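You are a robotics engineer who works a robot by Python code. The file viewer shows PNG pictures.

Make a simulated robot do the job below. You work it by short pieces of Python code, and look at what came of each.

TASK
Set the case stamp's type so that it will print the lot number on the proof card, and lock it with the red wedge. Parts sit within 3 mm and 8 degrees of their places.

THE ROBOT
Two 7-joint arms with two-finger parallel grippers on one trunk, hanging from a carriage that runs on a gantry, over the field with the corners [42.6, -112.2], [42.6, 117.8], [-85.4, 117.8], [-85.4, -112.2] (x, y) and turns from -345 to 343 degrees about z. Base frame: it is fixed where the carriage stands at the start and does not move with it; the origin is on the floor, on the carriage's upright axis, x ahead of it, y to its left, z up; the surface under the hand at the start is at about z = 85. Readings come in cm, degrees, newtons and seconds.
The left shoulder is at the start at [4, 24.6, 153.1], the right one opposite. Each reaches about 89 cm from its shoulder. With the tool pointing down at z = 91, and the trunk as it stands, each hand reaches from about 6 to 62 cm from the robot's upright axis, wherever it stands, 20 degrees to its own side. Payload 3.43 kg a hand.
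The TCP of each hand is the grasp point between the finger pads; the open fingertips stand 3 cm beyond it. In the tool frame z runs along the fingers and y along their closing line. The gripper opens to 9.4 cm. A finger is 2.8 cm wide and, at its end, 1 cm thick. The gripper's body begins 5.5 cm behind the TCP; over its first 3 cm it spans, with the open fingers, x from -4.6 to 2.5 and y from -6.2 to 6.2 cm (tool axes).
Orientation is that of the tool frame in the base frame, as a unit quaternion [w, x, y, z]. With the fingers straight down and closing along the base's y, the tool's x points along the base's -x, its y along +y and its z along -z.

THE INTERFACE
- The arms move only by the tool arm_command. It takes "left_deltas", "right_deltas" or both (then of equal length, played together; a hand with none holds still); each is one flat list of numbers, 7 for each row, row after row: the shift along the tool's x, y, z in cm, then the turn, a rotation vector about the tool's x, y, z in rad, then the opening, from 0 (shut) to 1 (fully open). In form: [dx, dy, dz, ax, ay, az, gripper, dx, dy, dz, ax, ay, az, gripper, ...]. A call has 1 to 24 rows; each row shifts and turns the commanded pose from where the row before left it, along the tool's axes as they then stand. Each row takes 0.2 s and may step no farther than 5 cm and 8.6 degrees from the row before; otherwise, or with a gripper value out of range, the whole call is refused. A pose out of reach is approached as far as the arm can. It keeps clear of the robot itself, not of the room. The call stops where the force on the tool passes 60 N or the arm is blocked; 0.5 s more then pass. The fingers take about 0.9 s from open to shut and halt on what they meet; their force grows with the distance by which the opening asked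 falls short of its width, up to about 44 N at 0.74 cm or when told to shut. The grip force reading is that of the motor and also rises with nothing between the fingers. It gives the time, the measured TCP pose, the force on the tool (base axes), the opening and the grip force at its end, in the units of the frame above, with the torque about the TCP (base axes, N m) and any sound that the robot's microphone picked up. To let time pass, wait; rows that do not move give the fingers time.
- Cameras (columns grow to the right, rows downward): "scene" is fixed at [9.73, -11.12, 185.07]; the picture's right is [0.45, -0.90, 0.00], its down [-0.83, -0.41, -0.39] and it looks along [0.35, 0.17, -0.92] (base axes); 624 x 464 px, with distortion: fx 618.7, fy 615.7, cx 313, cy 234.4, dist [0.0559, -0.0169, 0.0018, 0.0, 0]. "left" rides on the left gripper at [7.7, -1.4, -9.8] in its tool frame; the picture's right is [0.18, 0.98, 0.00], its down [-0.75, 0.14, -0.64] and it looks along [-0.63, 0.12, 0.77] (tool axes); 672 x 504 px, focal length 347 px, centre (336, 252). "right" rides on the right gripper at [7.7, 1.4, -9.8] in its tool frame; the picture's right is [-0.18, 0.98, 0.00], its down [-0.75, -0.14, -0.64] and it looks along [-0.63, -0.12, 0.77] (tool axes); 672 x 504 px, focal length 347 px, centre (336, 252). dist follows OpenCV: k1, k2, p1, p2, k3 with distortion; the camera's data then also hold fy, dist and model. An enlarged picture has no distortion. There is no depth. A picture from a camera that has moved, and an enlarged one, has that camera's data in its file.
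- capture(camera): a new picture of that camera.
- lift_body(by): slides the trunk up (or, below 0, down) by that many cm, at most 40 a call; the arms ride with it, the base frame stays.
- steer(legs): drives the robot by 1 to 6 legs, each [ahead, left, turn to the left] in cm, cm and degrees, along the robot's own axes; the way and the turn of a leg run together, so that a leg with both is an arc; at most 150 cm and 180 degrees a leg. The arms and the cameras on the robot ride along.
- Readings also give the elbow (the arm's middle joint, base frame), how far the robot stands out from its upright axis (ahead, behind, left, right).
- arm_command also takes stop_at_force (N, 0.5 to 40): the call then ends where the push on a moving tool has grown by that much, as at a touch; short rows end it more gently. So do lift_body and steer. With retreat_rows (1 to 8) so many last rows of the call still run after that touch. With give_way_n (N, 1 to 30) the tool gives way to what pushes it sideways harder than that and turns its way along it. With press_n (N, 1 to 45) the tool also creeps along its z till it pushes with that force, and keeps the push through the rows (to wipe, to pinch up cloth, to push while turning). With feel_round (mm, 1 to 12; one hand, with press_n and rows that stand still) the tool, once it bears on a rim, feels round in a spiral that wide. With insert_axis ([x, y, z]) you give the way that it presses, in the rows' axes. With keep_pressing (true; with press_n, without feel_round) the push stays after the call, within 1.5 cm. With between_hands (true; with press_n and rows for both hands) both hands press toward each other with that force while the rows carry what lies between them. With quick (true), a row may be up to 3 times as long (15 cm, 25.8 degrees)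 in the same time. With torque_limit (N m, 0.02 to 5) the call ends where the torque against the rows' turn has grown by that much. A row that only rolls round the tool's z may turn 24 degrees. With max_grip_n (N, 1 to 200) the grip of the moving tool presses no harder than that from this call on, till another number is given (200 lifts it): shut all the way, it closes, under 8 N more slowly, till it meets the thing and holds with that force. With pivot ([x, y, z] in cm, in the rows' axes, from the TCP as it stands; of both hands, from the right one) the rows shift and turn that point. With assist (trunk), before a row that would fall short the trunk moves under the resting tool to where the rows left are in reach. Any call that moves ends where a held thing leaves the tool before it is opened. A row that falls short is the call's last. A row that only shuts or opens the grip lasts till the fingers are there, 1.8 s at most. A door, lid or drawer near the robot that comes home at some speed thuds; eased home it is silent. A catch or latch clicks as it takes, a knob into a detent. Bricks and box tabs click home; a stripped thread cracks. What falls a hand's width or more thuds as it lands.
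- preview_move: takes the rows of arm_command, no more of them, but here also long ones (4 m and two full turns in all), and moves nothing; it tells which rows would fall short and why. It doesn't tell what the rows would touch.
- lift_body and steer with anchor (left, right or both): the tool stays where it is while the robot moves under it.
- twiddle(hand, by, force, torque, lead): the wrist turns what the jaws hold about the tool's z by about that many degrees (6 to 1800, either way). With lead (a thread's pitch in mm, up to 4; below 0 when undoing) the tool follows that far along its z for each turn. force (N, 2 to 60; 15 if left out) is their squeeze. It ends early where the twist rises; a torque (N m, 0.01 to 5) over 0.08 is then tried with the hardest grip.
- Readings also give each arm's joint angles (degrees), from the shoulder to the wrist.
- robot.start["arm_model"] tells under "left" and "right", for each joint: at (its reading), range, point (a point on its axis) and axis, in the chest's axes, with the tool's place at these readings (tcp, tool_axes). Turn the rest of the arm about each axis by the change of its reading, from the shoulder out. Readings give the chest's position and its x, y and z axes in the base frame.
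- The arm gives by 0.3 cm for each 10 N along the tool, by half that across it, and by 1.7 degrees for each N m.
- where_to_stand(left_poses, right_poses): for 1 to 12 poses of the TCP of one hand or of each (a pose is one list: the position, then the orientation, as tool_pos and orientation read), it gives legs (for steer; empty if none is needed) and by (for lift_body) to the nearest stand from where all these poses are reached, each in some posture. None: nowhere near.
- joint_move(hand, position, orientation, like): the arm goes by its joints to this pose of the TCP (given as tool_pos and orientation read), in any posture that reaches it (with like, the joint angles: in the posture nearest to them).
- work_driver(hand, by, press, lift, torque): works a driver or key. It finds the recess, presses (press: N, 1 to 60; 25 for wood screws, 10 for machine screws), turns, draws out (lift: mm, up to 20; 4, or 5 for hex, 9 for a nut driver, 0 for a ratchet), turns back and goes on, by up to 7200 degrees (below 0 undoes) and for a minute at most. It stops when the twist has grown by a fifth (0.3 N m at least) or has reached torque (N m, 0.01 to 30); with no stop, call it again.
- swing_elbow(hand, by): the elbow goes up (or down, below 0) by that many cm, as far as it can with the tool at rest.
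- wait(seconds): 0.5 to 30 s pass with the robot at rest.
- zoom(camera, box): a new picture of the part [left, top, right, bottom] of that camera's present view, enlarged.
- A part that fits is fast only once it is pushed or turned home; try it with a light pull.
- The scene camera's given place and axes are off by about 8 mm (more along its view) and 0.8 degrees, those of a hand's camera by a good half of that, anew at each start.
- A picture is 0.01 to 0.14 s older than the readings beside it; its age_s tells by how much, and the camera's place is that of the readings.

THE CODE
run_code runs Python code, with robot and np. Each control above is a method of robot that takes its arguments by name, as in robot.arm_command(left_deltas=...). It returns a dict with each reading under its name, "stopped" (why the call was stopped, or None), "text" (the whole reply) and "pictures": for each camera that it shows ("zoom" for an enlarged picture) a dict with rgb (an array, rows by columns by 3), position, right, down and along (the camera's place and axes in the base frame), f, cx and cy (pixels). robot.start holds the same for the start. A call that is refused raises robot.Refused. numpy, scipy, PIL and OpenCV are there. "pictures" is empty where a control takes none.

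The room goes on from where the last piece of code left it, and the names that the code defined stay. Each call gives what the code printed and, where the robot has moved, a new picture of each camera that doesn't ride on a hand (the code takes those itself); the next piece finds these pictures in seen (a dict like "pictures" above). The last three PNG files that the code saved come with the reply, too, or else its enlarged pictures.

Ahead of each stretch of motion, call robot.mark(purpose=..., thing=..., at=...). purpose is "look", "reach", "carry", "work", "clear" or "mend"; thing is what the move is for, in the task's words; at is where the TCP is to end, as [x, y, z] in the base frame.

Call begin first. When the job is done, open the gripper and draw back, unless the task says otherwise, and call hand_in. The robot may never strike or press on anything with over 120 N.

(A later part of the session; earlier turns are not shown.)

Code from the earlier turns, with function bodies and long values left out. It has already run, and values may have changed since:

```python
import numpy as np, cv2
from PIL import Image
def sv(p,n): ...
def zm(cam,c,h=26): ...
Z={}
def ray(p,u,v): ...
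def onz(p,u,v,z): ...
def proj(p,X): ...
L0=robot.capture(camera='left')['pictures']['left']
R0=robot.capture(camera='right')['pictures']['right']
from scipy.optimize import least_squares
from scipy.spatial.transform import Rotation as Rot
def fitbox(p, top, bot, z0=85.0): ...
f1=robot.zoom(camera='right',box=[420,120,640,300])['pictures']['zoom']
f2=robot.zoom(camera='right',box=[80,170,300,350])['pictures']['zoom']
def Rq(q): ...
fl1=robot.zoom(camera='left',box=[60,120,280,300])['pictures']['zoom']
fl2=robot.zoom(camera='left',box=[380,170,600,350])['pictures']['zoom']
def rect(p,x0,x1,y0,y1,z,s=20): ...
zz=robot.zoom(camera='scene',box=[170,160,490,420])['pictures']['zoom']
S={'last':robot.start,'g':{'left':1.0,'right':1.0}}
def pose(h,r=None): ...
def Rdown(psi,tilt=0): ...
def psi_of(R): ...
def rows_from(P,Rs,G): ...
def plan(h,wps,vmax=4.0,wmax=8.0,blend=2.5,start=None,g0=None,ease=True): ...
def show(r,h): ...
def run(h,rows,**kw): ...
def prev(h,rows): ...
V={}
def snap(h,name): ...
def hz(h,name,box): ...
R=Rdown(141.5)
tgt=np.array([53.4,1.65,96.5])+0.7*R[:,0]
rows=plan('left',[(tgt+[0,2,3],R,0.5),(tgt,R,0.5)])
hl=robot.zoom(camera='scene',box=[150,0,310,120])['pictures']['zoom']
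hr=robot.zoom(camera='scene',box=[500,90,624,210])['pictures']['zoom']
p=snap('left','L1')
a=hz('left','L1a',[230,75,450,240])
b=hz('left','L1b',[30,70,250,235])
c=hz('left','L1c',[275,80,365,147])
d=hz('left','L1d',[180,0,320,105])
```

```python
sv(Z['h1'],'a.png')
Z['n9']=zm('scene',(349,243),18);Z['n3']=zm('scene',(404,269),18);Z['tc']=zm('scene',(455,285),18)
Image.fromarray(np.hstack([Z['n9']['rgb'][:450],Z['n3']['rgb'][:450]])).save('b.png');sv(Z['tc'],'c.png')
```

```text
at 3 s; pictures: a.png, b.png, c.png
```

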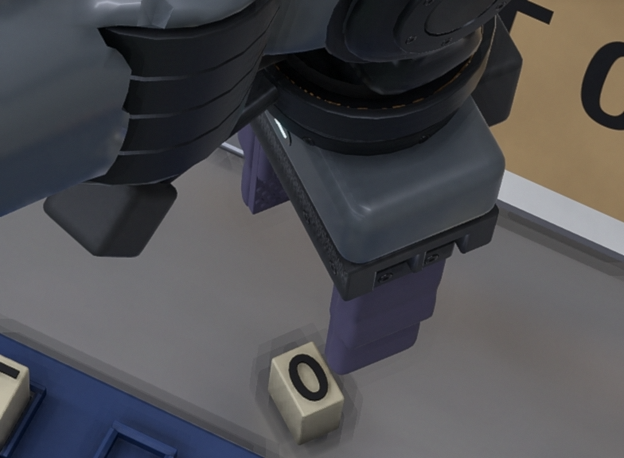

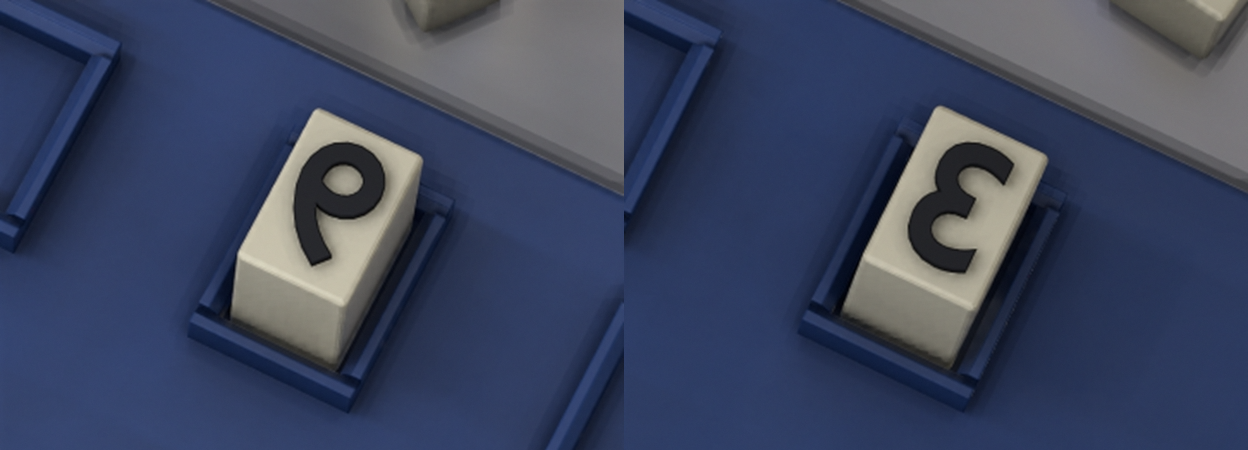

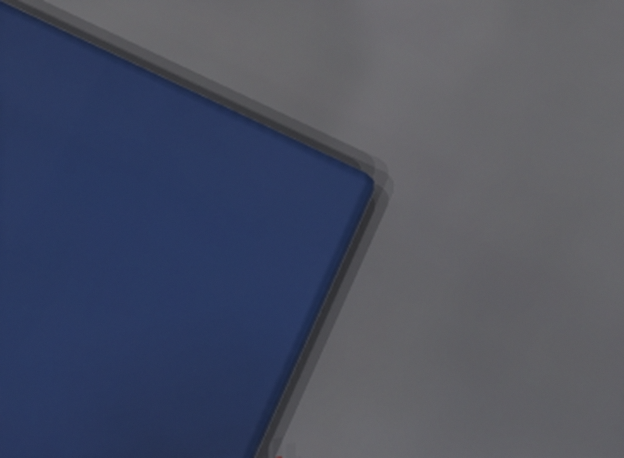

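```python
for n in ['L0','L1','R0']:
    p=V[n];P,Rt=p['tool'];print(n,Rt.T@(p['position']-P),(Rt.T@p['along']).round(4),(Rt.T@p['right']).round(4))
for k,p in Z.items(): p['hand']='scene';V['S'+k]=p
PAR={} # name -> [value, prior, sigma]
def par(n,v,s): 
    v=np.atleast_1d(np.array(v,float));PAR[n]=[v.copy(),v.copy(),np.ones(len(v))*np.array(s,float)]
par('scene',np.zeros(6),[.6,.6,.9,.6,.6,.6]);par('left',np.zeros(6),[.3,.3,.4,.35,.35,.35]);par('right',np.zeros(6),[.3,.3,.4,.35,.35,.35])
par('zt',85,1);par('dim',[2.4,1.6,2.55],[.05,.05,.15]);par('fin',[1.3,3.0,0.0],[.15,.05,.08]);par('trayh',.4,.3)
def cam(p,X=None):
    e=(X or {k:v[0] for k,v in PAR.items()})[p['hand']]
    C=np.column_stack([p['right'],p['down'],p['along']]);C2=C@Rot.from_rotvec(np.radians(e[3:])).as_matrix()
    q=dict(p);q['position']=p['position']+C@e[:3];q['right'],q['down'],q['along']=C2.T;return q
OBS=[] # (view,fn(X,p),px,sigma)
def boxpt(name,su,sv_,top,kind='up'):
    def fn(X,p):
        x,y,a=X[name][:3];l,w,h=X['dim'];z=X['zt'][0]
        if kind=='side': l,w,h=h,l,w
        if kind=='tray': z=z+X['trayh'][0]
        a=np.radians(a);u=np.array([np.cos(a),np.sin(a),0]);v=np.array([-u[1],u[0],0])
        return np.array([x,y,z+h*top])+su*l/2*u+sv_*w/2*v
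    return fn
def addbox(view,name,pts,kind='up',s=2.5):
    for k,px in pts.items(): OBS.append((view,boxpt(name,*k,kind),np.array(px,float),s,name+str(k)))
def addfin(view,sx,sy,px,s=2.5):
    def fn(X,p):
        P,Rt=p['tool'];w,z,o=X['fin'];return P+Rt@np.array([sx*w,sy*(p['gap']/2+o),z])
    OBS.append((view,fn,np.array(px,float),s,'fin%d%d'%(sx,sy)))
def addpt(view,name,px,s=2.5,init=None):
    if name not in PAR: par(name,init,20)
    OBS.append((view,lambda X,p:X[name],np.array(px,float),s,name))
def solve(verbose=True):
    ks=list(PAR);sz=[len(PAR[k][0]) for k in ks];ix=np.cumsum([0]+sz)
    un=lambda x:{k:x[ix[i]:ix[i+1]] for i,k in enumerate(ks)}
    def f(x):
        X=un(x);C={v:cam(V[v],X) for v in set(o[0] for o in OBS)}
        r=[(proj(C[v],fn(X,V[v]))-px)/s for v,fn,px,s,_ in OBS]
        r+=[(X[k]-PAR[k][1])/PAR[k][2] for k in ks]
        return np.concatenate(r)
    r=least_squares(f,np.concatenate([PAR[k][0] for k in ks]),loss='soft_l1',f_scale=2.0)
    sd=un(np.sqrt(np.diag(np.linalg.inv(r.jac.T@r.jac))));X=un(r.x)
    for k in ks:
        PAR[k][0]=X[k].copy()
        if verbose is True or (verbose and k in verbose):print(k,X[k],'+-',sd[k])
    res=r.fun[:2*len(OBS)].reshape(-1,2);print('rms',np.sqrt((res**2).mean()).round(2),[(o[0],o[4],(e*o[3]).round(1).tolist()) for o,e in zip(OBS,res) if np.abs(e).max()>2.2])
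def val(n): return PAR[n][0]
par('zero',[53.4,1.65,51.5],[5,5,20]);par('n3',[48,-9,0],[5,5,20]);par('n9',[48,1,0],[5,5,20]);par('five',[53.8,-10.5,-9.5],[5,5,20])
par('four',[51.6,17,198.7],[5,5,20]);par('two',[35.2,23.3,-42.6],[5,5,20])
addbox('L1c','zero',{(-1,1,1):(160,172),(1,1,1):(498,228),(1,-1,1):(464,444),(-1,-1,1):(140,393),(-1,1,0):(190,67),(1,1,0):(495,118)},s=4)
addbox('Szero','zero',{(1,1,1):(255,181),(1,-1,1):(327,150),(-1,-1,1):(381,250),(-1,1,1):(308,282),(-1,1,0):(303,330),(-1,-1,0):(374,298),(1,1,0):(249,230)},s=2)
addbox('L1b','n3',{(-1,-1,1):(60,153),(-1,1,1):(121,108),(1,1,1):(245,230),(1,-1,1):(186,271)},'tray')
addbox('Sn3','n3',{(1,1,1):(314,104),(1,-1,1):(426,154),(-1,-1,1):(349,308),(-1,1,1):(239,255)},'tray')
addbox('L1d','n9',{(-1,-1,1):(96,26),(1,-1,1):(273,297),(1,1,1):(404,210)},'tray',3)
addbox('Sn9','n9',{(1,1,1):(316,106),(1,-1,1):(425,157),(-1,-1,1):(345,303),(-1,1,1):(238,254)},'tray')
addbox('L1b','five',{(-1,-1,1):(343,393),(-1,1,1):(437,360),(1,1,1):(507,455),(1,-1,1):(418,484),(-1,1,0):(458,328)},'side')
addbox('Sblank','five',{(1,1,1):(302,147),(1,-1,1):(406,214),(-1,-1,1):(334,316),(-1,1,1):(230,248),(-1,1,0):(222,274),(-1,-1,0):(323,340)},'side',2)
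addbox('Sfour','four',{(-1,-1,1):(288,157),(-1,1,1):(370,165),(1,1,1):(349,273),(1,-1,1):(270,264),(1,-1,0):(277,321),(1,1,0):(353,328)},s=2)
addbox('Stwo','two',{(-1,1,1):(244,191),(1,1,1):(363,151),(1,-1,1):(388,222),(-1,-1,1):(267,264),(-1,-1,0):(293,308),(1,-1,0):(404,268)},s=2)
addpt('L1b','trayc',(80,438),init=[50.6,-18.5,85.4]);addpt('Stc','trayc',(377,178))
addfin('fl1',1,-1,(461,67));addfin('fl1',-1,-1,(467,237));addfin('fl2',1,1,(235,44));addfin('fl2',-1,1,(169,188))
addfin('f2',1,-1,(439,42));addfin('f2',-1,-1,(501,188));addfin('f1',1,1,(157,62));addfin('f1',-1,1,(149,233))
addfin('L1a',1,-1,(124,239));addfin('L1a',1,1,(533,311));addfin('L1a',-1,1,(475,478))
solve()
```

```text
L0 [ 7.63 -1.24 -9.61] [-0.63  0.12  0.77] [0.18 0.98 0.  ]
L1 [ 7.75 -1.4  -9.73] [-0.63  0.12  0.77] [0.18 0.98 0.  ]
R0 [ 7.51  1.6  -9.77] [-0.63 -0.12  0.77] [-0.18  0.98 -0.  ]
scene [-0.07  0.05 -0.14 -0.84 -0.37 -0.62] +- [0.41 0.46 0.77 0.24 0.23 0.22]
left [ 0.12  0.21  0.21 -0.07 -0.39 -0.02] +- [0.08 0.08 0.18 0.25 0.27 0.17]
right [-0.63  0.07  0.35 -0.03 -0.17  0.11] +- [0.1  0.09 0.17 0.33 0.34 0.2 ]
zt [84.83] +- [0.28]
dim [2.39 1.57 2.57] +- [0.02 0.02 0.03]
fin [1.37 3.   0.05] +- [0.02 0.05 0.05]
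trayh [1.03] +- [0.06]
zero [51.5   1.64 52.55] +- [0.11 0.07 0.44]
n3 [45.89 -9.32 -0.15] +- [0.1  0.15 0.58]
n9 [45.91  0.76 -0.31] +- [0.09 0.08 0.53]
five [ 52.12 -10.42  -8.77] +- [0.12 0.16 0.53]
four [ 49.54  16.86 199.41] +- [0.12 0.11 0.84]
two [ 33.25  23.02 -42.18] +- [0.16 0.18 0.73]
trayc [ 48.81 -18.36  85.74] +- [0.13 0.23 0.28]
rms 0.8 [('L1a', 'fin1-1', [11.2, 4.7])]
at 3 s; pictures: none, as the robot has not moved
```

```python
np.set_printoptions(precision=3,suppress=True,linewidth=160)
for n in ['L0','fl1','L1','L1a','R0']:
    p=V[n];P,Rt=p['tool'];print(n,Rt.T@(p['position']-P),(Rt.T@p['along']),(Rt.T@p['right']))
c=robot.capture(camera='left');print([k for k in c if k!='pictures'])
MOUNT={'left':np.array([7.7,-1.4,-9.8]),'right':np.array([7.7,1.4,-9.8])}
def fk(h,r=None):
    r=r or S['last'];m=robot.start['arm_model'][h];q=np.array(r[h+'_joint angles'])-m['at']
    p=np.array(m['tcp']);A=np.array(m['tool_axes']).T
    for i in range(6,-1,-1):
        Ri=Rot.from_rotvec(np.radians(q[i])*np.array(m['axis'][i])).as_matrix();o=np.array(m['point'][i]);p=o+Ri@(p-o);A=Ri@A
    C=np.array(r['chest axes']).T
    return np.array(r['chest position'])+C@p,C@A
print(fk('left')[0],psi_of(fk('left')[1]),pose('left')[0],S['last']['chest position'],S['last']['left_joint angles'])
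```

```text
L0 [ 7.633 -1.245 -9.61 ] [-0.631  0.117  0.767] [0.183 0.983 0.   ]
fl1 [ 7.633 -1.245 -9.61 ] [-0.631  0.117  0.767] [0.183 0.983 0.   ]
L1 [ 7.75  -1.398 -9.729] [-0.631  0.116  0.767] [0.185 0.983 0.003]
L1a [ 7.75  -1.398 -9.729] [-0.631  0.116  0.767] [0.185 0.983 0.003]
R0 [ 7.51  1.6  -9.77] [-0.631 -0.117  0.767] [-0.185  0.983 -0.002]
['stopped', 'text', 'taken']
[52.901  2.058 96.564] 141.2335965966992 [52.79  2.08 96.5 ] [0.03, 0.0, 153.16] [26.6, -10.1, -22.6, 51.9, -8.9, -79.9, -5.4]
at 3 s; pictures: none, as the robot has not moved
```

```python
MR={}
for h,s in[('left',1),('right',-1)]:
    al=np.array([-0.631,0.1167*s,0.767]);ri=np.array([0.1842*s,0.983,0.0]);al/=np.linalg.norm(al);ri-=al*(al@ri);ri/=np.linalg.norm(ri)
    MR[h]=np.column_stack([ri,np.cross(al,ri),al])
def pose(h,r=None):
    r=r or S['last'];p1,R1=np.array(r[h+'_tool_pos'],float),Rq(r[h+'_orientation']);p2,R2=fk(h,r)
    return (p1+p2)/2,Rot.from_matrix([R1,R2]).mean().as_matrix()
def fixview(p,h,r):
    P,Rt=pose(h,r)
    C=np.column_stack([p['right'],p['down'],p['along']])
    Rt=Rot.from_matrix([Rt,Rt,C@MR[h].T]).mean().as_matrix()
    P=(2*P+(p['position']-Rt@MOUNT[h]))/3
    p['hand']=h;p['tool']=(P,Rt);p['gap']=r[h+'_finger_gap'];p['position']=P+Rt@MOUNT[h]
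    p['right'],p['down'],p['along']=(Rt@MR[h]).T
    p['stop']='stop_%s_%.1f'%(h,r['t'])
    if p['stop'] not in PAR: par(p['stop'],np.zeros(6),[.05,.05,.05,.08,.08,.08])
    return p
def snap(h,name):
    V[name]=fixview(robot.capture(camera=h)['pictures'][h],h,S['last']);return V[name]
def hz(h,name,box):
    V[name]=fixview(robot.zoom(camera=h,box=[int(b) for b in box])['pictures']['zoom'],h,S['last']);return V[name]
for n in ['L0','fl1','fl2','R0','f1','f2']: fixview(V[n],V[n]['hand'],robot.start)
for n in ['L1','L1a','L1b','L1c','L1d']: fixview(V[n],'left',S['last'])
def XX(): return {k:v[0] for k,v in PAR.items()}
def toolof(p,X):
    P,Rt=p['tool'];e=X[p['stop']];return P+e[:3],Rot.from_rotvec(np.radians(e[3:])).as_matrix()@Rt
def cam(p,X=None):
    X=X or XX();h=p['hand'];e=X[h]
    if h=='scene': C=np.column_stack([p['right'],p['down'],p['along']]);o=p['position']
    else:
        P,Rt=toolof(p,X);C=Rt@MR[h];o=P+Rt@MOUNT[h]
    C2=C@Rot.from_rotvec(np.radians(e[3:])).as_matrix()
    q=dict(p);q['position']=o+C@e[:3];q['right'],q['down'],q['along']=C2.T;return q
def addfin(view,sx,sy,px,s=2.5):
    def fn(X,p):
        P,Rt=toolof(p,X);w,z,o=X['fin'];return P+Rt@np.array([sx*w,sy*(p['gap']/2+o+X['gap_'+p['stop']][0]),z])
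    if 'gap_'+V[view]['stop'] not in PAR: par('gap_'+V[view]['stop'],0,.04)
    OBS.append((view,fn,np.array(px,float),s,'fin%d%d'%(sx,sy)))
OBS[:]=[o for o in OBS if not o[4].startswith('fin')]
addfin('fl1',1,-1,(461,67));addfin('fl1',-1,-1,(467,237));addfin('fl2',1,1,(235,44));addfin('fl2',-1,1,(169,188))
addfin('f2',1,-1,(439,42));addfin('f2',-1,-1,(501,188));addfin('f1',1,1,(157,62));addfin('f1',-1,1,(149,233))
addfin('L1a',1,-1,(124,239));addfin('L1a',1,1,(533,311));addfin('L1a',-1,1,(475,478))
solve()
# check: project left fingertips into scene zoom
q=cam(V['Sh1']);P,Rt=V['L1']['tool'];im=V['Sh1']['rgb'].copy()
for sx in(-1,1):
  for y in(-3.6,-2.65,2.65,3.6):
    u=proj(q,P+Rt@[sx*1.37,y,3]);cv2.circle(im,tuple(int(round(t)) for t in u),2,(255,255,0),-1)
Image.fromarray(im).resize((1248,916),Image.BICUBIC).save('a.png')
```

```text
scene [-0.035  0.061 -0.052 -0.793 -0.364 -0.716] +- [0.416 0.456 0.768 0.245 0.226 0.212]
left [ 0.158  0.123  0.369 -0.126 -0.169 -0.075] +- [0.068 0.079 0.21  0.252 0.246 0.159]
right [-0.41   0.186  0.373 -0.034 -0.156  0.18 ] +- [0.098 0.096 0.201 0.33  0.337 0.198]
zt [84.651] +- [0.3]
dim [2.392 1.576 2.575] +- [0.023 0.018 0.034]
fin [1.365 2.996 0.069] +- [0.022 0.049 0.056]
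trayh [1.043] +- [0.061]
zero [51.684  1.678 52.615] +- [0.13  0.089 0.444]
n3 [46.07  -9.302 -0.066] +- [0.119 0.16  0.575]
n9 [46.074  0.787 -0.239] +- [0.111 0.094 0.529]
five [ 52.324 -10.393  -8.689] +- [0.142 0.17  0.531]
four [ 49.692  16.918 199.526] +- [0.137 0.124 0.836]
two [ 33.361  23.05  -42.063] +- [0.17  0.184 0.729]
trayc [ 49.029 -18.36   85.536] +- [0.147 0.236 0.304]
stop_left_0.0 [ 0. -0. -0.  0. -0.  0.] +- [0.05 0.05 0.05 0.08 0.08 0.08]
stop_right_0.0 [-0. -0.  0. -0.  0.  0.] +- [0.05 0.05 0.05 0.08 0.08 0.08]
stop_left_2.7 [ 0.002  0.     0.001 -0.01  -0.001 -0.012] +- [0.05  0.05  0.05  0.079 0.079 0.08 ]
gap_stop_left_0.0 [0.002] +- [0.033]
gap_stop_right_0.0 [0.014] +- [0.037]
gap_stop_left_2.7 [-0.] +- [0.03]
rms 0.56 []
at 3 s; pictures: a.png
```

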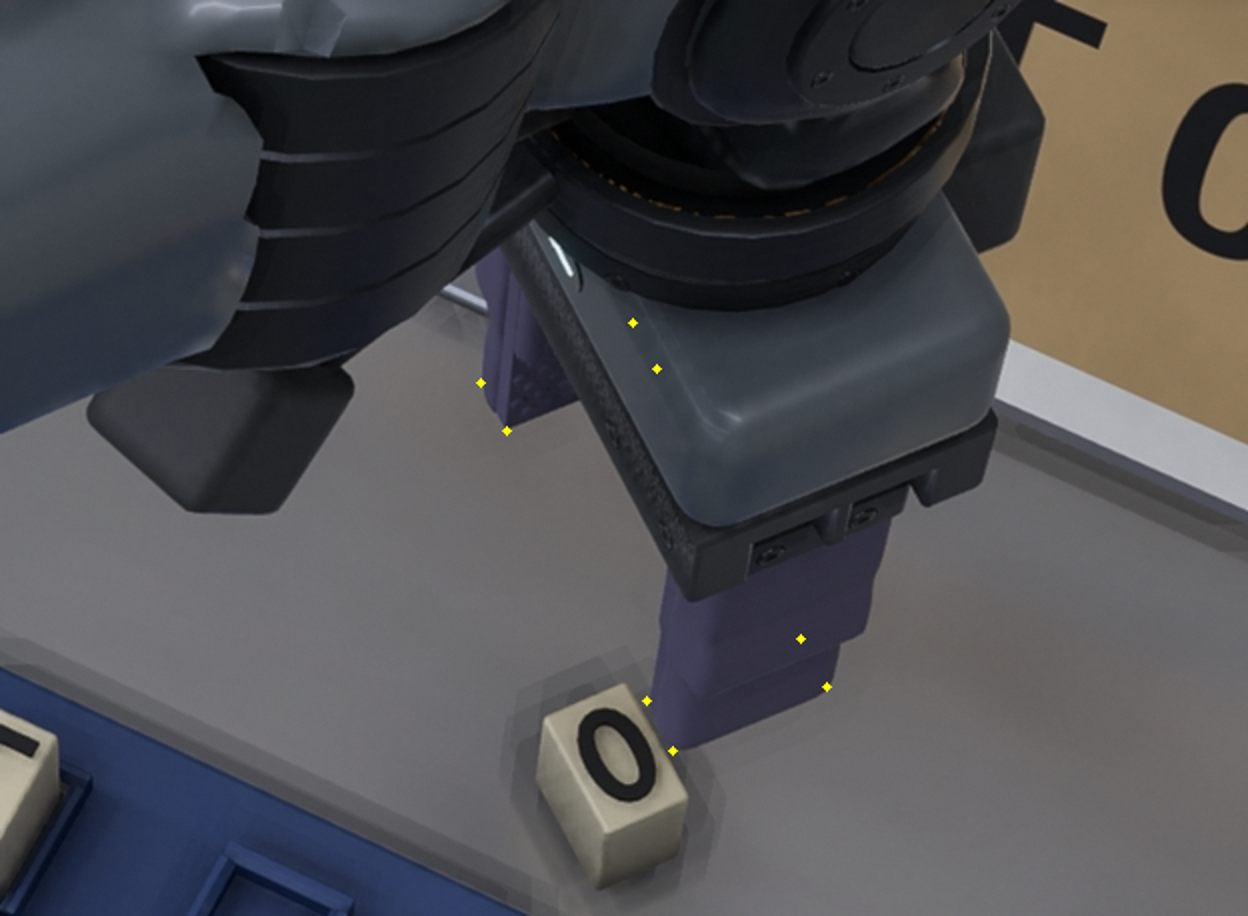

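```python
x,y,a=val('zero');R=Rdown(a+90);g=np.array([x,y,0])+0.7*R[:,0]
rows=plan('left',[(g+[0,0,92.5],R,0.46),(g+[0,0,89.6],R,0.46)],vmax=2.5,blend=2)
print(len(rows),g)
r=run('left',rows)
p=hz('left','L2',[230,110,450,275]);sv(p,'a.png');print(pose('left')[0],psi_of(pose('left')[1]))
def drawbox(view,name,kind='up',im=None):
    q=cam(V[view]);im=V[view]['rgb'].copy() if im is None else im;out={}
    for k in [(i,j,t) for i in(-1,1) for j in(-1,1) for t in(0,1)]:
        u=proj(q,boxpt(name,*k,kind)(XX(),None));out[k]=u.round().astype(int).tolist();cv2.circle(im,tuple(out[k]),1,(255,0,0) if k[2] else (0,255,0),-1)
    print(name,out);return im
Image.fromarray(drawbox('L2','zero')).save('a.png')
```

```text
5 [51.127  2.103  0.   ]
left t 4.7 pos [51.105  2.112 89.551] psi 142.9 z [-0.     0.001 -1.   ] F [-0.1, 0.1, -1.0] gap 4.41 gf 0.1 stopped None
[51.105  2.112 89.551] 142.90351092111652
zero {(-1, -1, 0): [224, 272], (-1, -1, 1): [210, 369], (-1, 1, 0): [237, 182], (-1, 1, 1): [224, 273], (1, -1, 0): [371, 296], (1, -1, 1): [377, 394], (1, 1, 0): [394, 209], (1, 1, 1): [403, 302]}
at 5 s; pictures: scene, a.png
```

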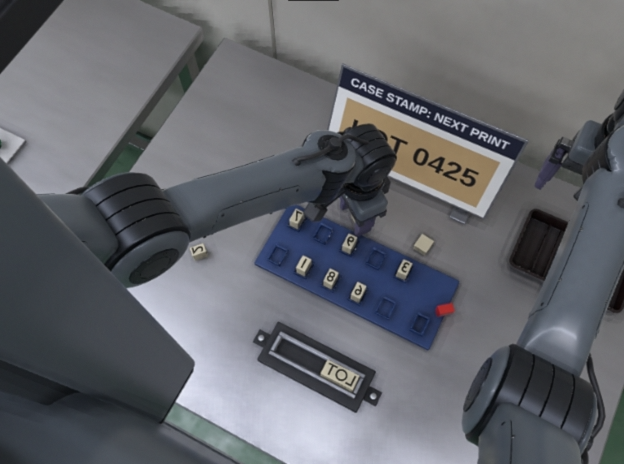

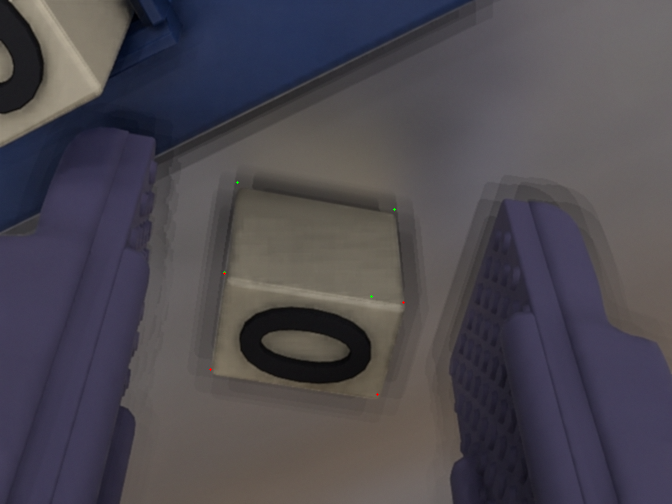

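```python
addbox('L2','zero',{(-1,1,1):(226,278),(1,1,1):(404,306),(1,-1,1):(380,399),(-1,-1,1):(211,374),(-1,1,0):(238,187),(1,1,0):(397,213)},s=1.8)
addfin('L2',1,-1,(156,139));addfin('L2',1,1,(503,199));addfin('L2',-1,1,(450,370))
addpt('L2','n9c',(101,91),init=[47.3,0,88.2]) if False else None
solve(['left','zt','dim','fin','zero','scene'])
P,Rt=toolof(V['L2'],XX());print(P, Rt.T@(np.r_[val('zero')[:2],val('zt')[0]+val('dim')[2]]-P))
for n,px in dict(railfarL_out=(203,119),railnearL_out=(100,310),endw_low1=(217,176),endw_low2=(153,293)).items():
    print(n,onz(cam(V['Ssl']),*px,87.0))
for n,px in dict(a=(782-624,85),b=(1064-624,227),c=(1001-624,352),d=(721-624,204)).items(): print('LOT',n,onz(cam(V['Ssr']),*px,88.3))
```

```text
scene [ 0.001  0.06   0.266 -0.77  -0.382 -0.729] +- [0.413 0.453 0.687 0.241 0.224 0.205]
left [ 0.17   0.114  0.377 -0.124 -0.21  -0.099] +- [0.058 0.074 0.2   0.229 0.217 0.146]
zt [84.76] +- [0.244]
dim [2.384 1.571 2.561] +- [0.02  0.016 0.03 ]
fin [1.371 2.996 0.068] +- [0.021 0.049 0.048]
zero [51.673  1.7   52.806] +- [0.119 0.075 0.353]
rms 0.55 []
[51.027  2.143 89.533] [-0.784  0.036  2.212]
railfarL_out [27.501  4.017 87.   ]
railnearL_out [23.604  4.006 87.   ]
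endw_low1 [26.698  3.295 87.   ]
endw_low2 [24.307  3.309 87.   ]
LOT a [26.712 -4.752 88.3  ]
LOT b [ 26.761 -10.223  88.3  ]
LOT c [ 24.343 -10.18   88.3  ]
LOT d [24.379 -4.739 88.3  ]
at 5 s; pictures: none, as the robot has not moved
```

```python
r=run('left',[[0,0,0.12,0,0,0,0.35],[0,0,0,0,0,0,0.0]],max_grip_n=20)
p=hz('left','L3',[230,110,450,275]);sv(p,'a.png')
```

```text
left t 6.2 pos [51.033  2.131 89.382] psi 142.9 z [-0.001  0.001 -1.   ] F [-0.4, 0.3, -0.5] gap 2.31 gf 16.5 stopped None
at 6 s; pictures: scene, a.png
```

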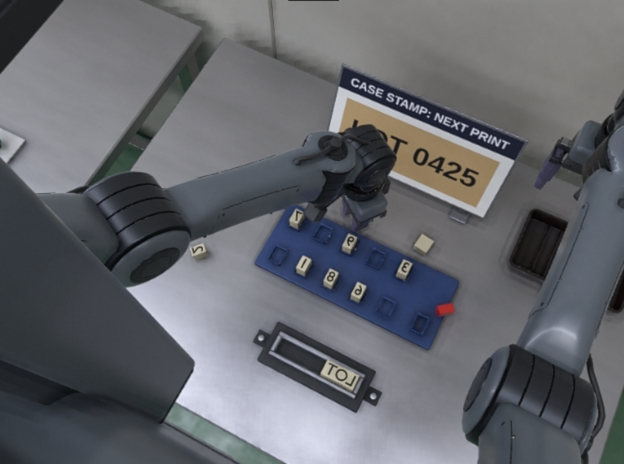

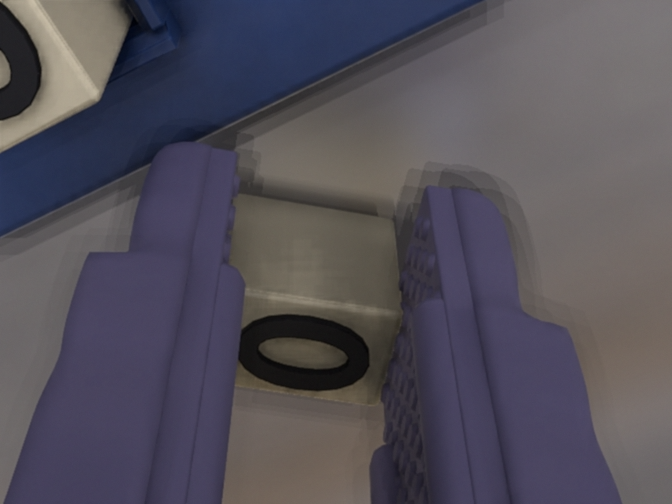

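```python
P,Rt=pose('left');R=Rdown(90)
robot.mark(purpose='carry',thing='type 0',at=[25.5,-3.15,90.5])
rows=plan('left',[(P+[0,0,6.5],Rt,0),([27,-2.0,96],R,0),([25.55,-2.3,94],R,0)],vmax=3.5,blend=2)
print(len(rows));prev('left',rows)
r=run('left',rows)
p=snap('left','L4');sv(p,'a.png');p=hz('left','L4a',[200,40,480,250]);sv(p,'b.png')
```

```text
12
every row is in reach
left t 9.1 pos [25.643 -2.155 94.127] psi 90.0 z [-0.001 -0.    -1.   ] F [0.1, -0.2, -1.2] gap 2.31 gf 21.7 stopped None
at 9 s; pictures: scene, a.png, b.png
```

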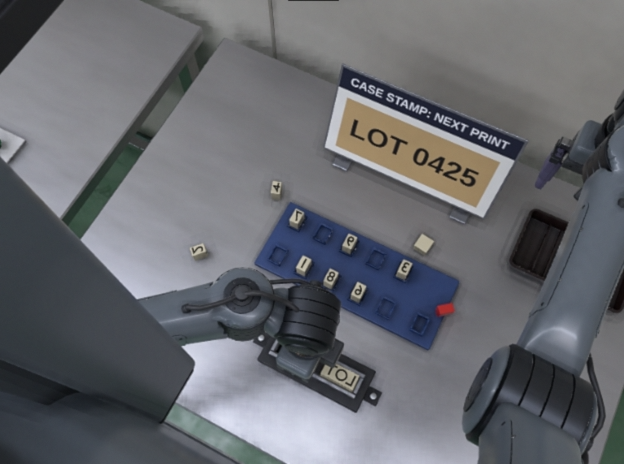

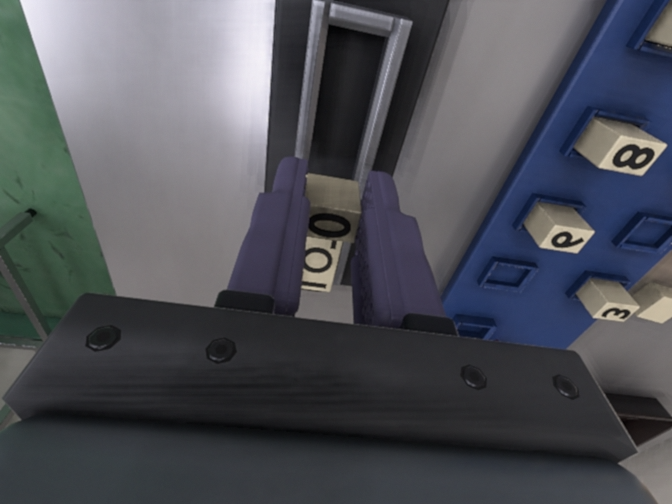

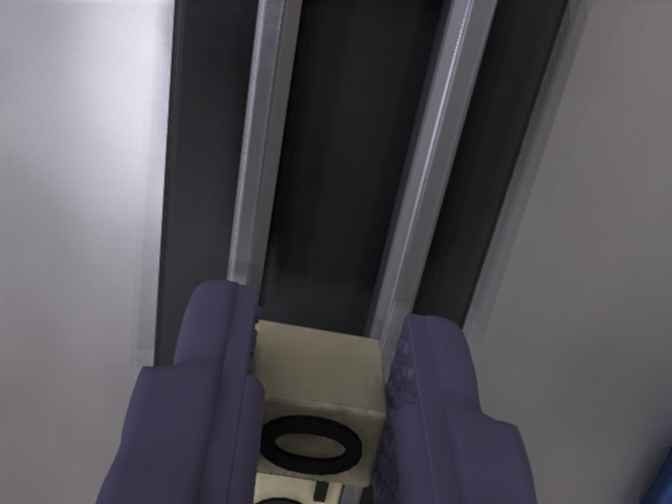

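```python
a=hz('left','L4b',[295,0,425,97]);b=hz('left','L4c',[270,165,410,300]);c=hz('left','L4d',[510,100,672,325])
sv(a,'a.png');sv(b,'b.png');sv(c,'c.png')
print(a['rgb'].shape,b['rgb'].shape,c['rgb'].shape)
```

```text
(504, 672, 3) (504, 672, 3) (504, 672, 3)
at 9 s; pictures: a.png, b.png, c.png
```

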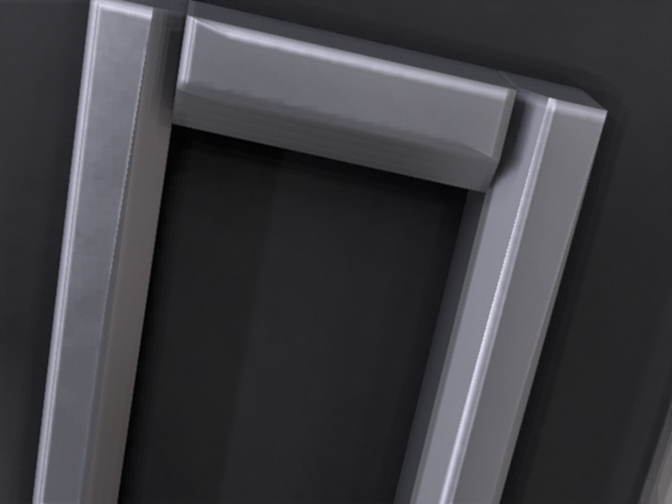

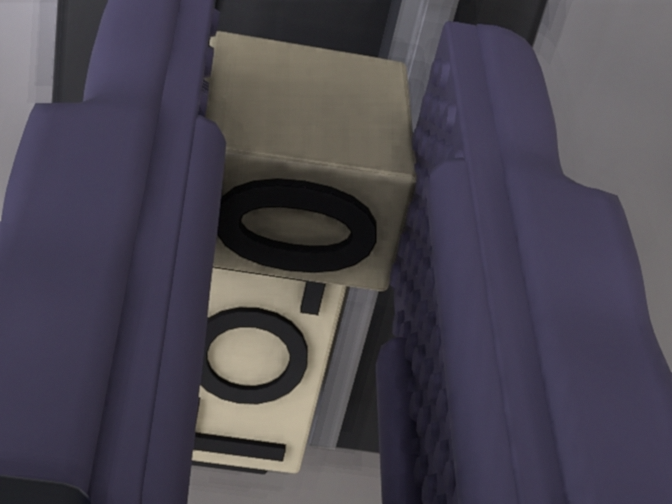

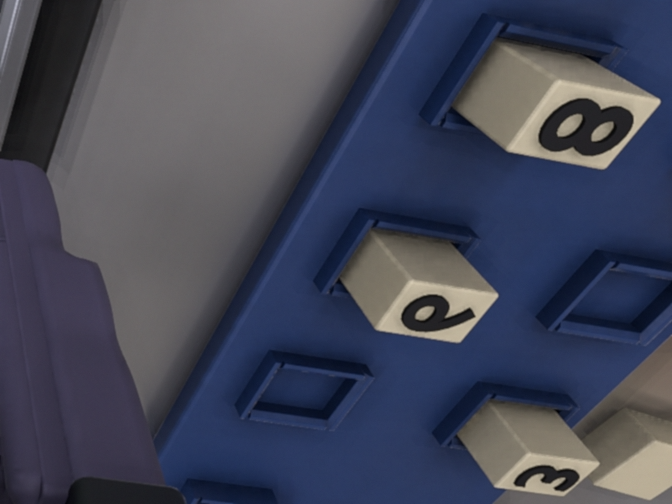

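```python
Image.fromarray(V['Ssl']['rgb'][100:340,60:300]).resize((960,960),Image.BICUBIC).save('a.png')
Image.fromarray(V['Ssr']['rgb'][190:440,280:530]).resize((1000,1000),Image.BICUBIC).save('b.png')
```

```text
at 9 s; pictures: a.png, b.png
```

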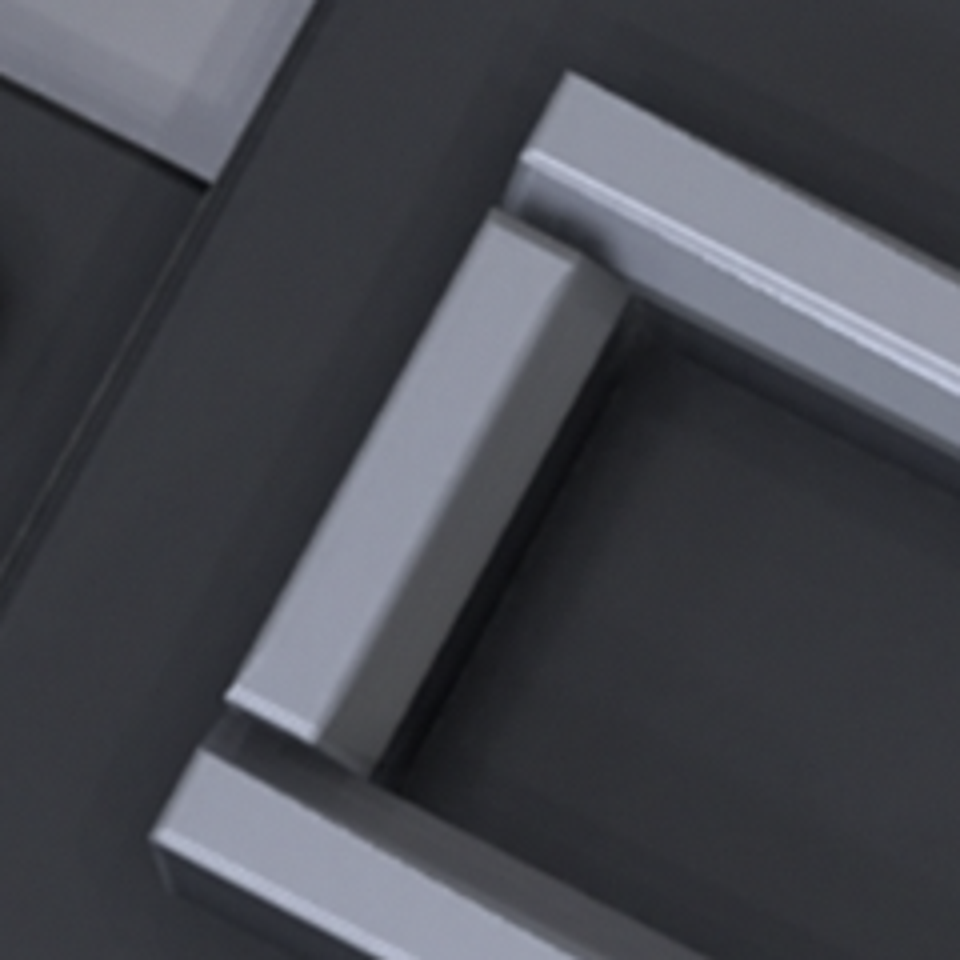

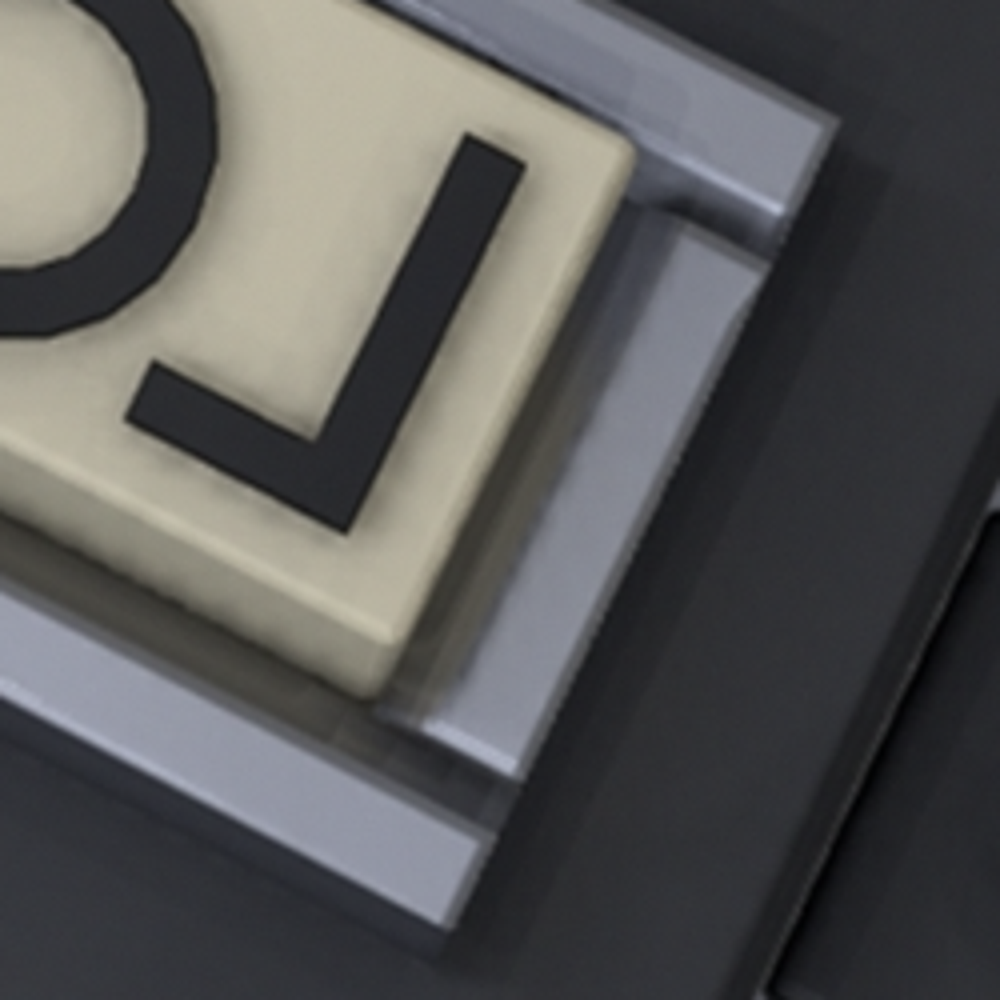

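```python
par('stamp',[25.55,-3.45,0],[3,3,5]) # centre x,y,yaw
par('sdim',[7.45,1.95,1.25,0.3,0.4,1.0,1.2],[.5,.3,.1,.2,.3,.5,.6]) # Lh,Wh,wi,chamfer w,chamfer d,floor above table,rail height
par('lot',[-1.3,-6.75],[1,1])
def stp(X,a,b,z):
    x,y,t=X['stamp'];t=np.radians(t);return np.array([x+a*np.cos(t)-b*np.sin(t),y+a*np.sin(t)+b*np.cos(t),X['zt'][0]+X['sdim'][5]+z])
def addst(view,kind,sx,sy,px,s=2):
    def fn(X,p):
        Lh,Wh,wi,c,d,zf,hr=X['sdim'];t=Wh-wi;l,w,h=X['dim']
        return stp(X,*{'ot':(sx*Wh,sy*Lh,hr),'ob':(sx*Wh,sy*Lh,0),'it':(sx*(wi+c),sy*Lh,hr),'et':(sx*wi,sy*Lh,hr),'cl':(sx*wi,sy*(Lh-t),hr-d),'fl':(sx*wi,sy*(Lh-t),0),'lot':(sx*l/2,X['lot'][0 if sy>0 else 1],h)}[kind])
    OBS.append((view,fn,np.array(px,float),s,'st'+kind+'%d%d'%(sx,sy)))
for k,sx,sy,px in[('ot',1,1,(202,117.5)),('ot',-1,1,(97.5,308.75)),('it',1,1,(190,139.5)),('it',-1,1,(110.75,286.25)),('et',1,1,(183.75,152)),('et',-1,1,(116.25,273.75)),('cl',1,1,(218,173.25)),('cl',-1,1,(152,294.5)),('ob',-1,1,(102.5,322.5))]: addst('Ssl',k,sx,sy,np.array(px)-.4,1.5)
for k,sx,sy,px in[('ot',1,-1,(490,220)),('ot',-1,-1,(392.5,422.5)),('ob',-1,-1,(388.75,430)),('lot',1,-1,(440,226.25)),('lot',-1,-1,(379.5,351.25)),('lot',1,1,(158,84)),('lot',-1,1,(96,205))]: addst('Ssr',k,sx,sy,np.array(px)-.4,1.5)
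for k,sx,sy,px in[('ot',1,1,(607,111)),('it',1,1,(550,97)),('it',-1,1,(153,8)),('et',1,1,(516,88)),('et',-1,1,(188,15)),('cl',1,1,(497,160)),('cl',-1,1,(177,87)),('fl',1,1,(485,191)),('fl',-1,1,(172,123)),('ob',1,1,(585,91))]: addst('L4b',k,sx,sy,px,3)
addst('L4c','lot',1,-1,(299,474))
addpt('L4c','Lt1',(286,445),init=[26.4,-9.5,88.4]);addpt('L4c','Lt2',(283,461),init=[26.4,-9.8,88.4]);addpt('Ssr','Lt1',(397.1,222.9),1.5);addpt('Ssr','Lt2',(411.1,230.6),1.5)
addbox('L4d','n3',{(-1,-1,1):(492,487),(1,1,1):(600,462),(1,-1,1):(565,497)},'tray')
addbox('L4d','five',{(-1,1,0):(625,406),(-1,-1,1):(611,478)},'side',4) if False else None
solve(['scene','left','zt','dim','stamp','sdim','lot','Lt1','four','two','five'])
def held(view,pts,w=None):
    # keys (sx,sy,top) in tool axes; returns top-centre in tool frame and pitch, yaw
    q=cam(V[view]);P,Rt=toolof(V[view],XX());l,w0,h=val('dim');w=w or w0
    def f(x):
        Rp=Rot.from_rotvec([0,np.radians(x[3]),0]).as_matrix()
        return np.r_[np.concatenate([proj(q,P+Rt@(x[:3]+Rp@[k[0]*w/2,k[1]*l/2,(1-k[2])*h]))-px for k,px in pts.items()])/2,x[3]/3,x[1]/.05]
    r=least_squares(f,[-.7,0,2.1,0]);print('held',r.x,np.abs(r.fun).max());return r.x
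H=held('L4c',{(1,1,0):(405,62),(1,1,1):(416,175),(-1,1,1):(388,292),(1,-1,0):(212,32)})
print(toolof(V['L4c'],XX())[0],pose('left')[0])
```

```text
scene [ 0.134  0.046  0.876 -0.766 -0.429 -0.756] +- [0.386 0.367 0.306 0.202 0.209 0.142]
left [ 0.149  0.072  0.448 -0.248 -0.143 -0.053] +- [0.041 0.066 0.17  0.198 0.15  0.118]
zt [84.783] +- [0.22]
dim [2.371 1.564 2.535] +- [0.014 0.013 0.025]
five [ 52.324 -10.249  -8.652] +- [0.128 0.117 0.514]
four [ 49.704  16.801 199.568] +- [0.102 0.061 0.815]
two [ 33.52   22.861 -42.015] +- [0.072 0.076 0.704]
stamp [25.642 -3.463 -0.057] +- [0.055 0.115 0.143]
sdim [7.414 1.934 1.265 0.232 0.555 1.625 1.049] +- [0.035 0.013 0.012 0.017 0.125 0.091 0.075]
lot [-1.292 -6.703] +- [0.025 0.037]
Lt1 [26.517 -9.497 88.979] +- [0.064 0.138 0.212]
rms 1.17 [('Ssl', 'stcl-11', [-1.0, 4.3]), ('L4b', 'stcl11', [-9.8, 20.2]), ('L4b', 'stcl-11', [-2.9, 23.3]), ('L4b', 'stfl11', [-4.7, -20.9]), ('L4b', 'stfl-11', [3.4, -21.1])]
held [-0.751 -0.011  2.023 -1.351] 0.8577276285539028
[25.579 -2.153 94.092] [25.643 -2.155 94.127]
at 9 s; pictures: none, as the robot has not moved
```

```python
OBS[:]=[o for o in OBS if not(o[0]=='L4b' and o[4][:4] in('stcl','stfl'))]
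addst('L4b','cl',1,1,(485,191),3);addst('L4b','cl',-1,1,(172,123),3)
solve(['scene','left','zt','dim','stamp','sdim','lot','Lt1','four','two','five'])
H=held('L4c',{(1,1,0):(405,62),(1,1,1):(416,175),(-1,1,1):(388,292),(1,-1,0):(212,32)})
X=XX();print('LOT face',stp(X,0,X['lot'][0],X['dim'][2]),'end wall',stp(X,0,X['sdim'][0]-X['sdim'][1]+X['sdim'][2],X['sdim'][6]),'floor',stp(X,0,0,0))
print(toolof(V['L4c'],XX())[0],pose('left')[0])
```

```text
scene [ 0.064  0.06   0.866 -0.756 -0.388 -0.731] +- [0.383 0.366 0.305 0.201 0.207 0.141]
left [ 0.145  0.068  0.469 -0.254 -0.134 -0.035] +- [0.04  0.066 0.17  0.197 0.15  0.118]
zt [84.758] +- [0.22]
dim [2.372 1.564 2.541] +- [0.014 0.013 0.025]
five [ 52.334 -10.258  -8.686] +- [0.128 0.117 0.512]
four [ 49.725  16.802 199.544] +- [0.102 0.061 0.814]
two [ 33.539  22.871 -42.039] +- [0.072 0.076 0.704]
stamp [25.623 -3.462 -0.022] +- [0.055 0.115 0.143]
sdim [7.405 1.937 1.235 0.254 0.272 1.638 1.19 ] +- [0.035 0.013 0.01  0.015 0.073 0.09  0.072]
lot [-1.284 -6.694] +- [0.024 0.037]
Lt1 [26.511 -9.488 88.978] +- [0.064 0.138 0.212]
rms 0.51 []
held [-0.765 -0.009  2.046 -1.395] 0.8502754910847443
LOT face [25.622 -4.745 88.938] end wall [25.625  3.242 87.586] floor [25.623 -3.462 86.396]
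[25.58  -2.156 94.085] [25.643 -2.155 94.127]
at 9 s; pictures: none, as the robot has not moved
```

```python
def rel(h,steps,g=None):
    # steps: base-frame shifts -> rows
    _,Rt=pose(h);g=S['g'][h] if g is None else g
    return [list(Rt.T@np.array(s,float))+[0,0,0,g] for s in steps]
P=(toolof(V['L4c'],XX())[0]+pose('left')[0])/2
d=np.array([25.62,-2.85,92.6])-P
r=run('left',rel('left',[d*0.4,d*0.4,d*0.2+[0,0,-0.2],[0,0,-0.45],[0,0,-0.45],[0,0,-0.35],[0,-0.15,-0.03],[0,-0.15,0]]),stop_at_force=5)
p=hz('left','L5',[230,110,450,275]);sv(p,'a.png')
z=robot.zoom(camera='scene',box=[270,325,380,407])['pictures']['zoom'];sv(z,'b.png')
```

```text
left t 11.1 pos [25.597 -3.272 91.114] psi 90.0 z [-0.001  0.001 -1.   ] F [-0.6, -1.5, 0.2] gap 2.31 gf 21.1 stopped None
at 11 s; pictures: scene, a.png, b.png
```

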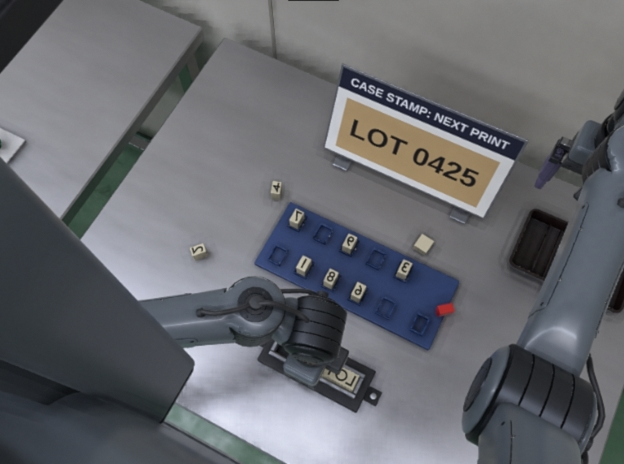

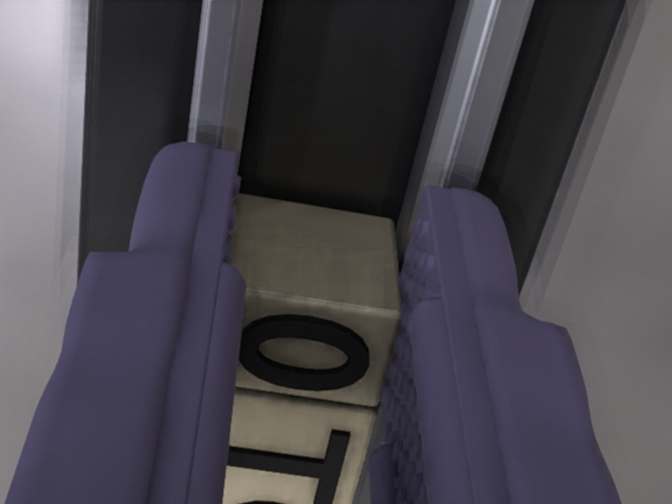

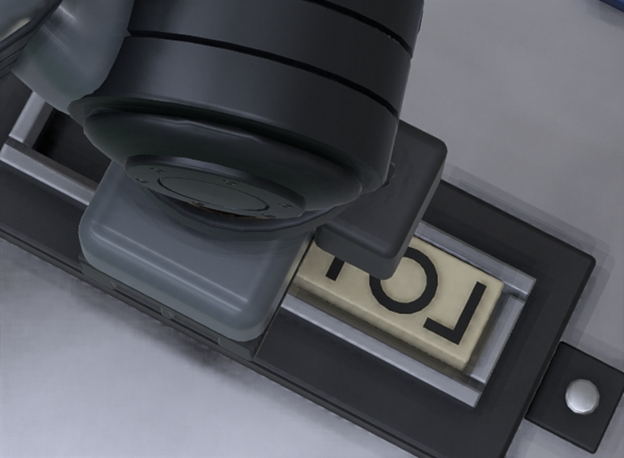

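```python
p=hz('left','L5a',[300,205,400,280]);sv(p,'a.png')
q=cam(V['L5a']);X=XX()
print('LOT corner pred',proj(q,stp(X,X['dim'][0]/2,X['lot'][0],X['dim'][2])))
P,Rt=toolof(V['L5a'],X);print(P)
for k in[(-1,1),(1,1)]: 
    w=P+Rt@(H[:3]+[k[0]*X['dim'][1]/2,k[1]*X['dim'][0]/2,0]);print(w,proj(q,w))
```

```text
LOT corner pred [371.421 246.852]
[25.546 -3.194 91.072]
[26.724 -4.739 89.026] [359.216 252.791]
[26.722 -3.175 89.026] [415.963  49.251]
at 11 s; pictures: a.png
```

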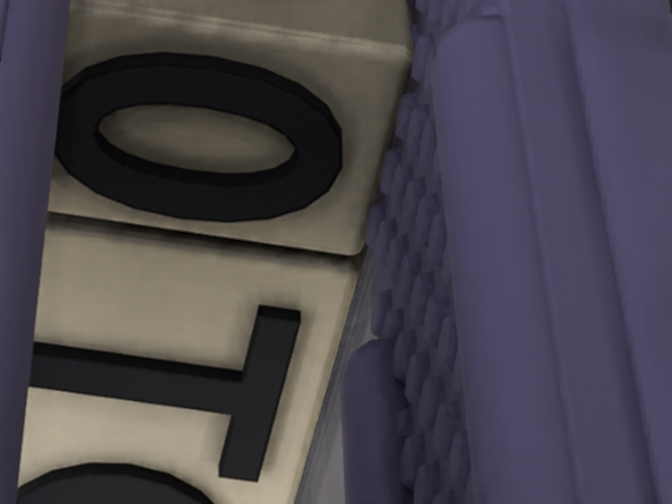

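```python
r=run('left',rel('left',[[0,-0.08,-0.06],[0,-0.06,-0.1]]),stop_at_force=4)
p=hz('left','L6a',[300,205,400,280]);sv(p,'a.png')
```

```text
left t 12.2 pos [25.622 -3.212 91.059] psi 90.0 z [-0.001  0.003 -1.   ] F [-0.1, 2.1, 1.3] gap 2.31 gf 21.4 stopped stopped in row 2 (left hand): the force on the tool changed by as much as was asked; the commanded pose now lies on the row's line, as far along as the tool got
at 12 s; pictures: scene, a.png
```

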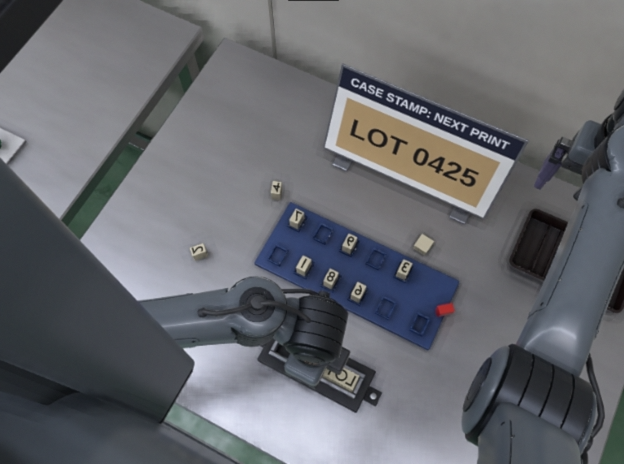

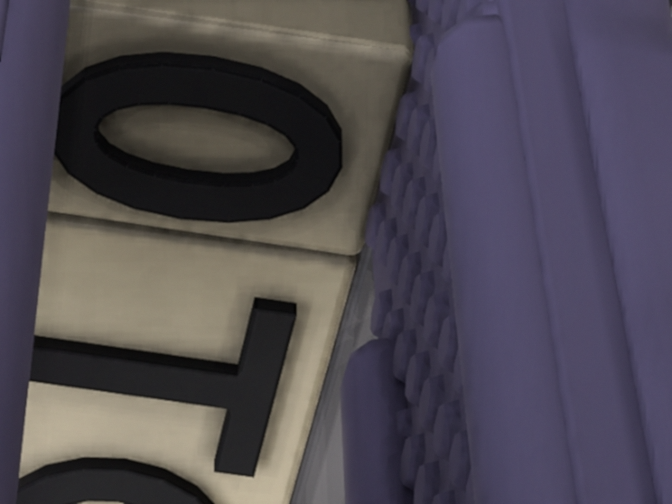

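```python
print(S['last']['left_joint angles'])
P,Rt=pose('left')
robot.mark(purpose='clear',thing='type 0',at=[float(P[0]),float(P[1]),95.5])
r=run('left',[[0,0,0,0,0,0,0.46]])
x,y,a=val('four');R=Rdown(a-90);g=np.array([x,y,0])-0.76*R[:,0]
P,Rt=pose('left')
robot.mark(purpose='reach',thing='type 4',at=[float(g[0]),float(g[1]),89.45])
rows=plan('left',[(P+[0,0,4.8],Rt,0.46),(g+[0,0,95.5],R,0.46),(g+[0,0,89.5],R,0.46)],vmax=3.5,blend=2)
print(len(rows),g);prev('left',rows)
r=run('left',rows)
p=hz('left','L7',[230,110,450,275]);Image.fromarray(drawbox('L7','four')).save('a.png')
z=robot.zoom(camera='scene',box=[270,325,380,407])['pictures']['zoom'];sv(z,'b.png')
```

```text
[1.0, 5.5, -52.0, 84.2, -24.0, -79.7, -14.2]
left t 13.2 pos [25.685 -3.401 91.088] psi 90.0 z [-0.001  0.002 -1.   ] F [0.0, -0.6, -0.1] gap 4.28 gf 0.1 stopped None
15 [49.979 16.086  0.   ]
every row is in reach
left t 16.6 pos [50.036 16.16  89.449] psi 109.3 z [-0.003  0.    -1.   ] F [0.3, 0.1, -0.1] gap 4.28 gf 0.0 stopped None
four {(-1, -1, 0): [412, 123], (-1, -1, 1): [424, 210], (-1, 1, 0): [388, 221], (-1, 1, 1): [396, 316], (1, -1, 0): [244, 93], (1, -1, 1): [230, 178], (1, 1, 0): [230, 195], (1, 1, 1): [215, 288]}
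at 17 s; pictures: scene, a.png, b.png
```

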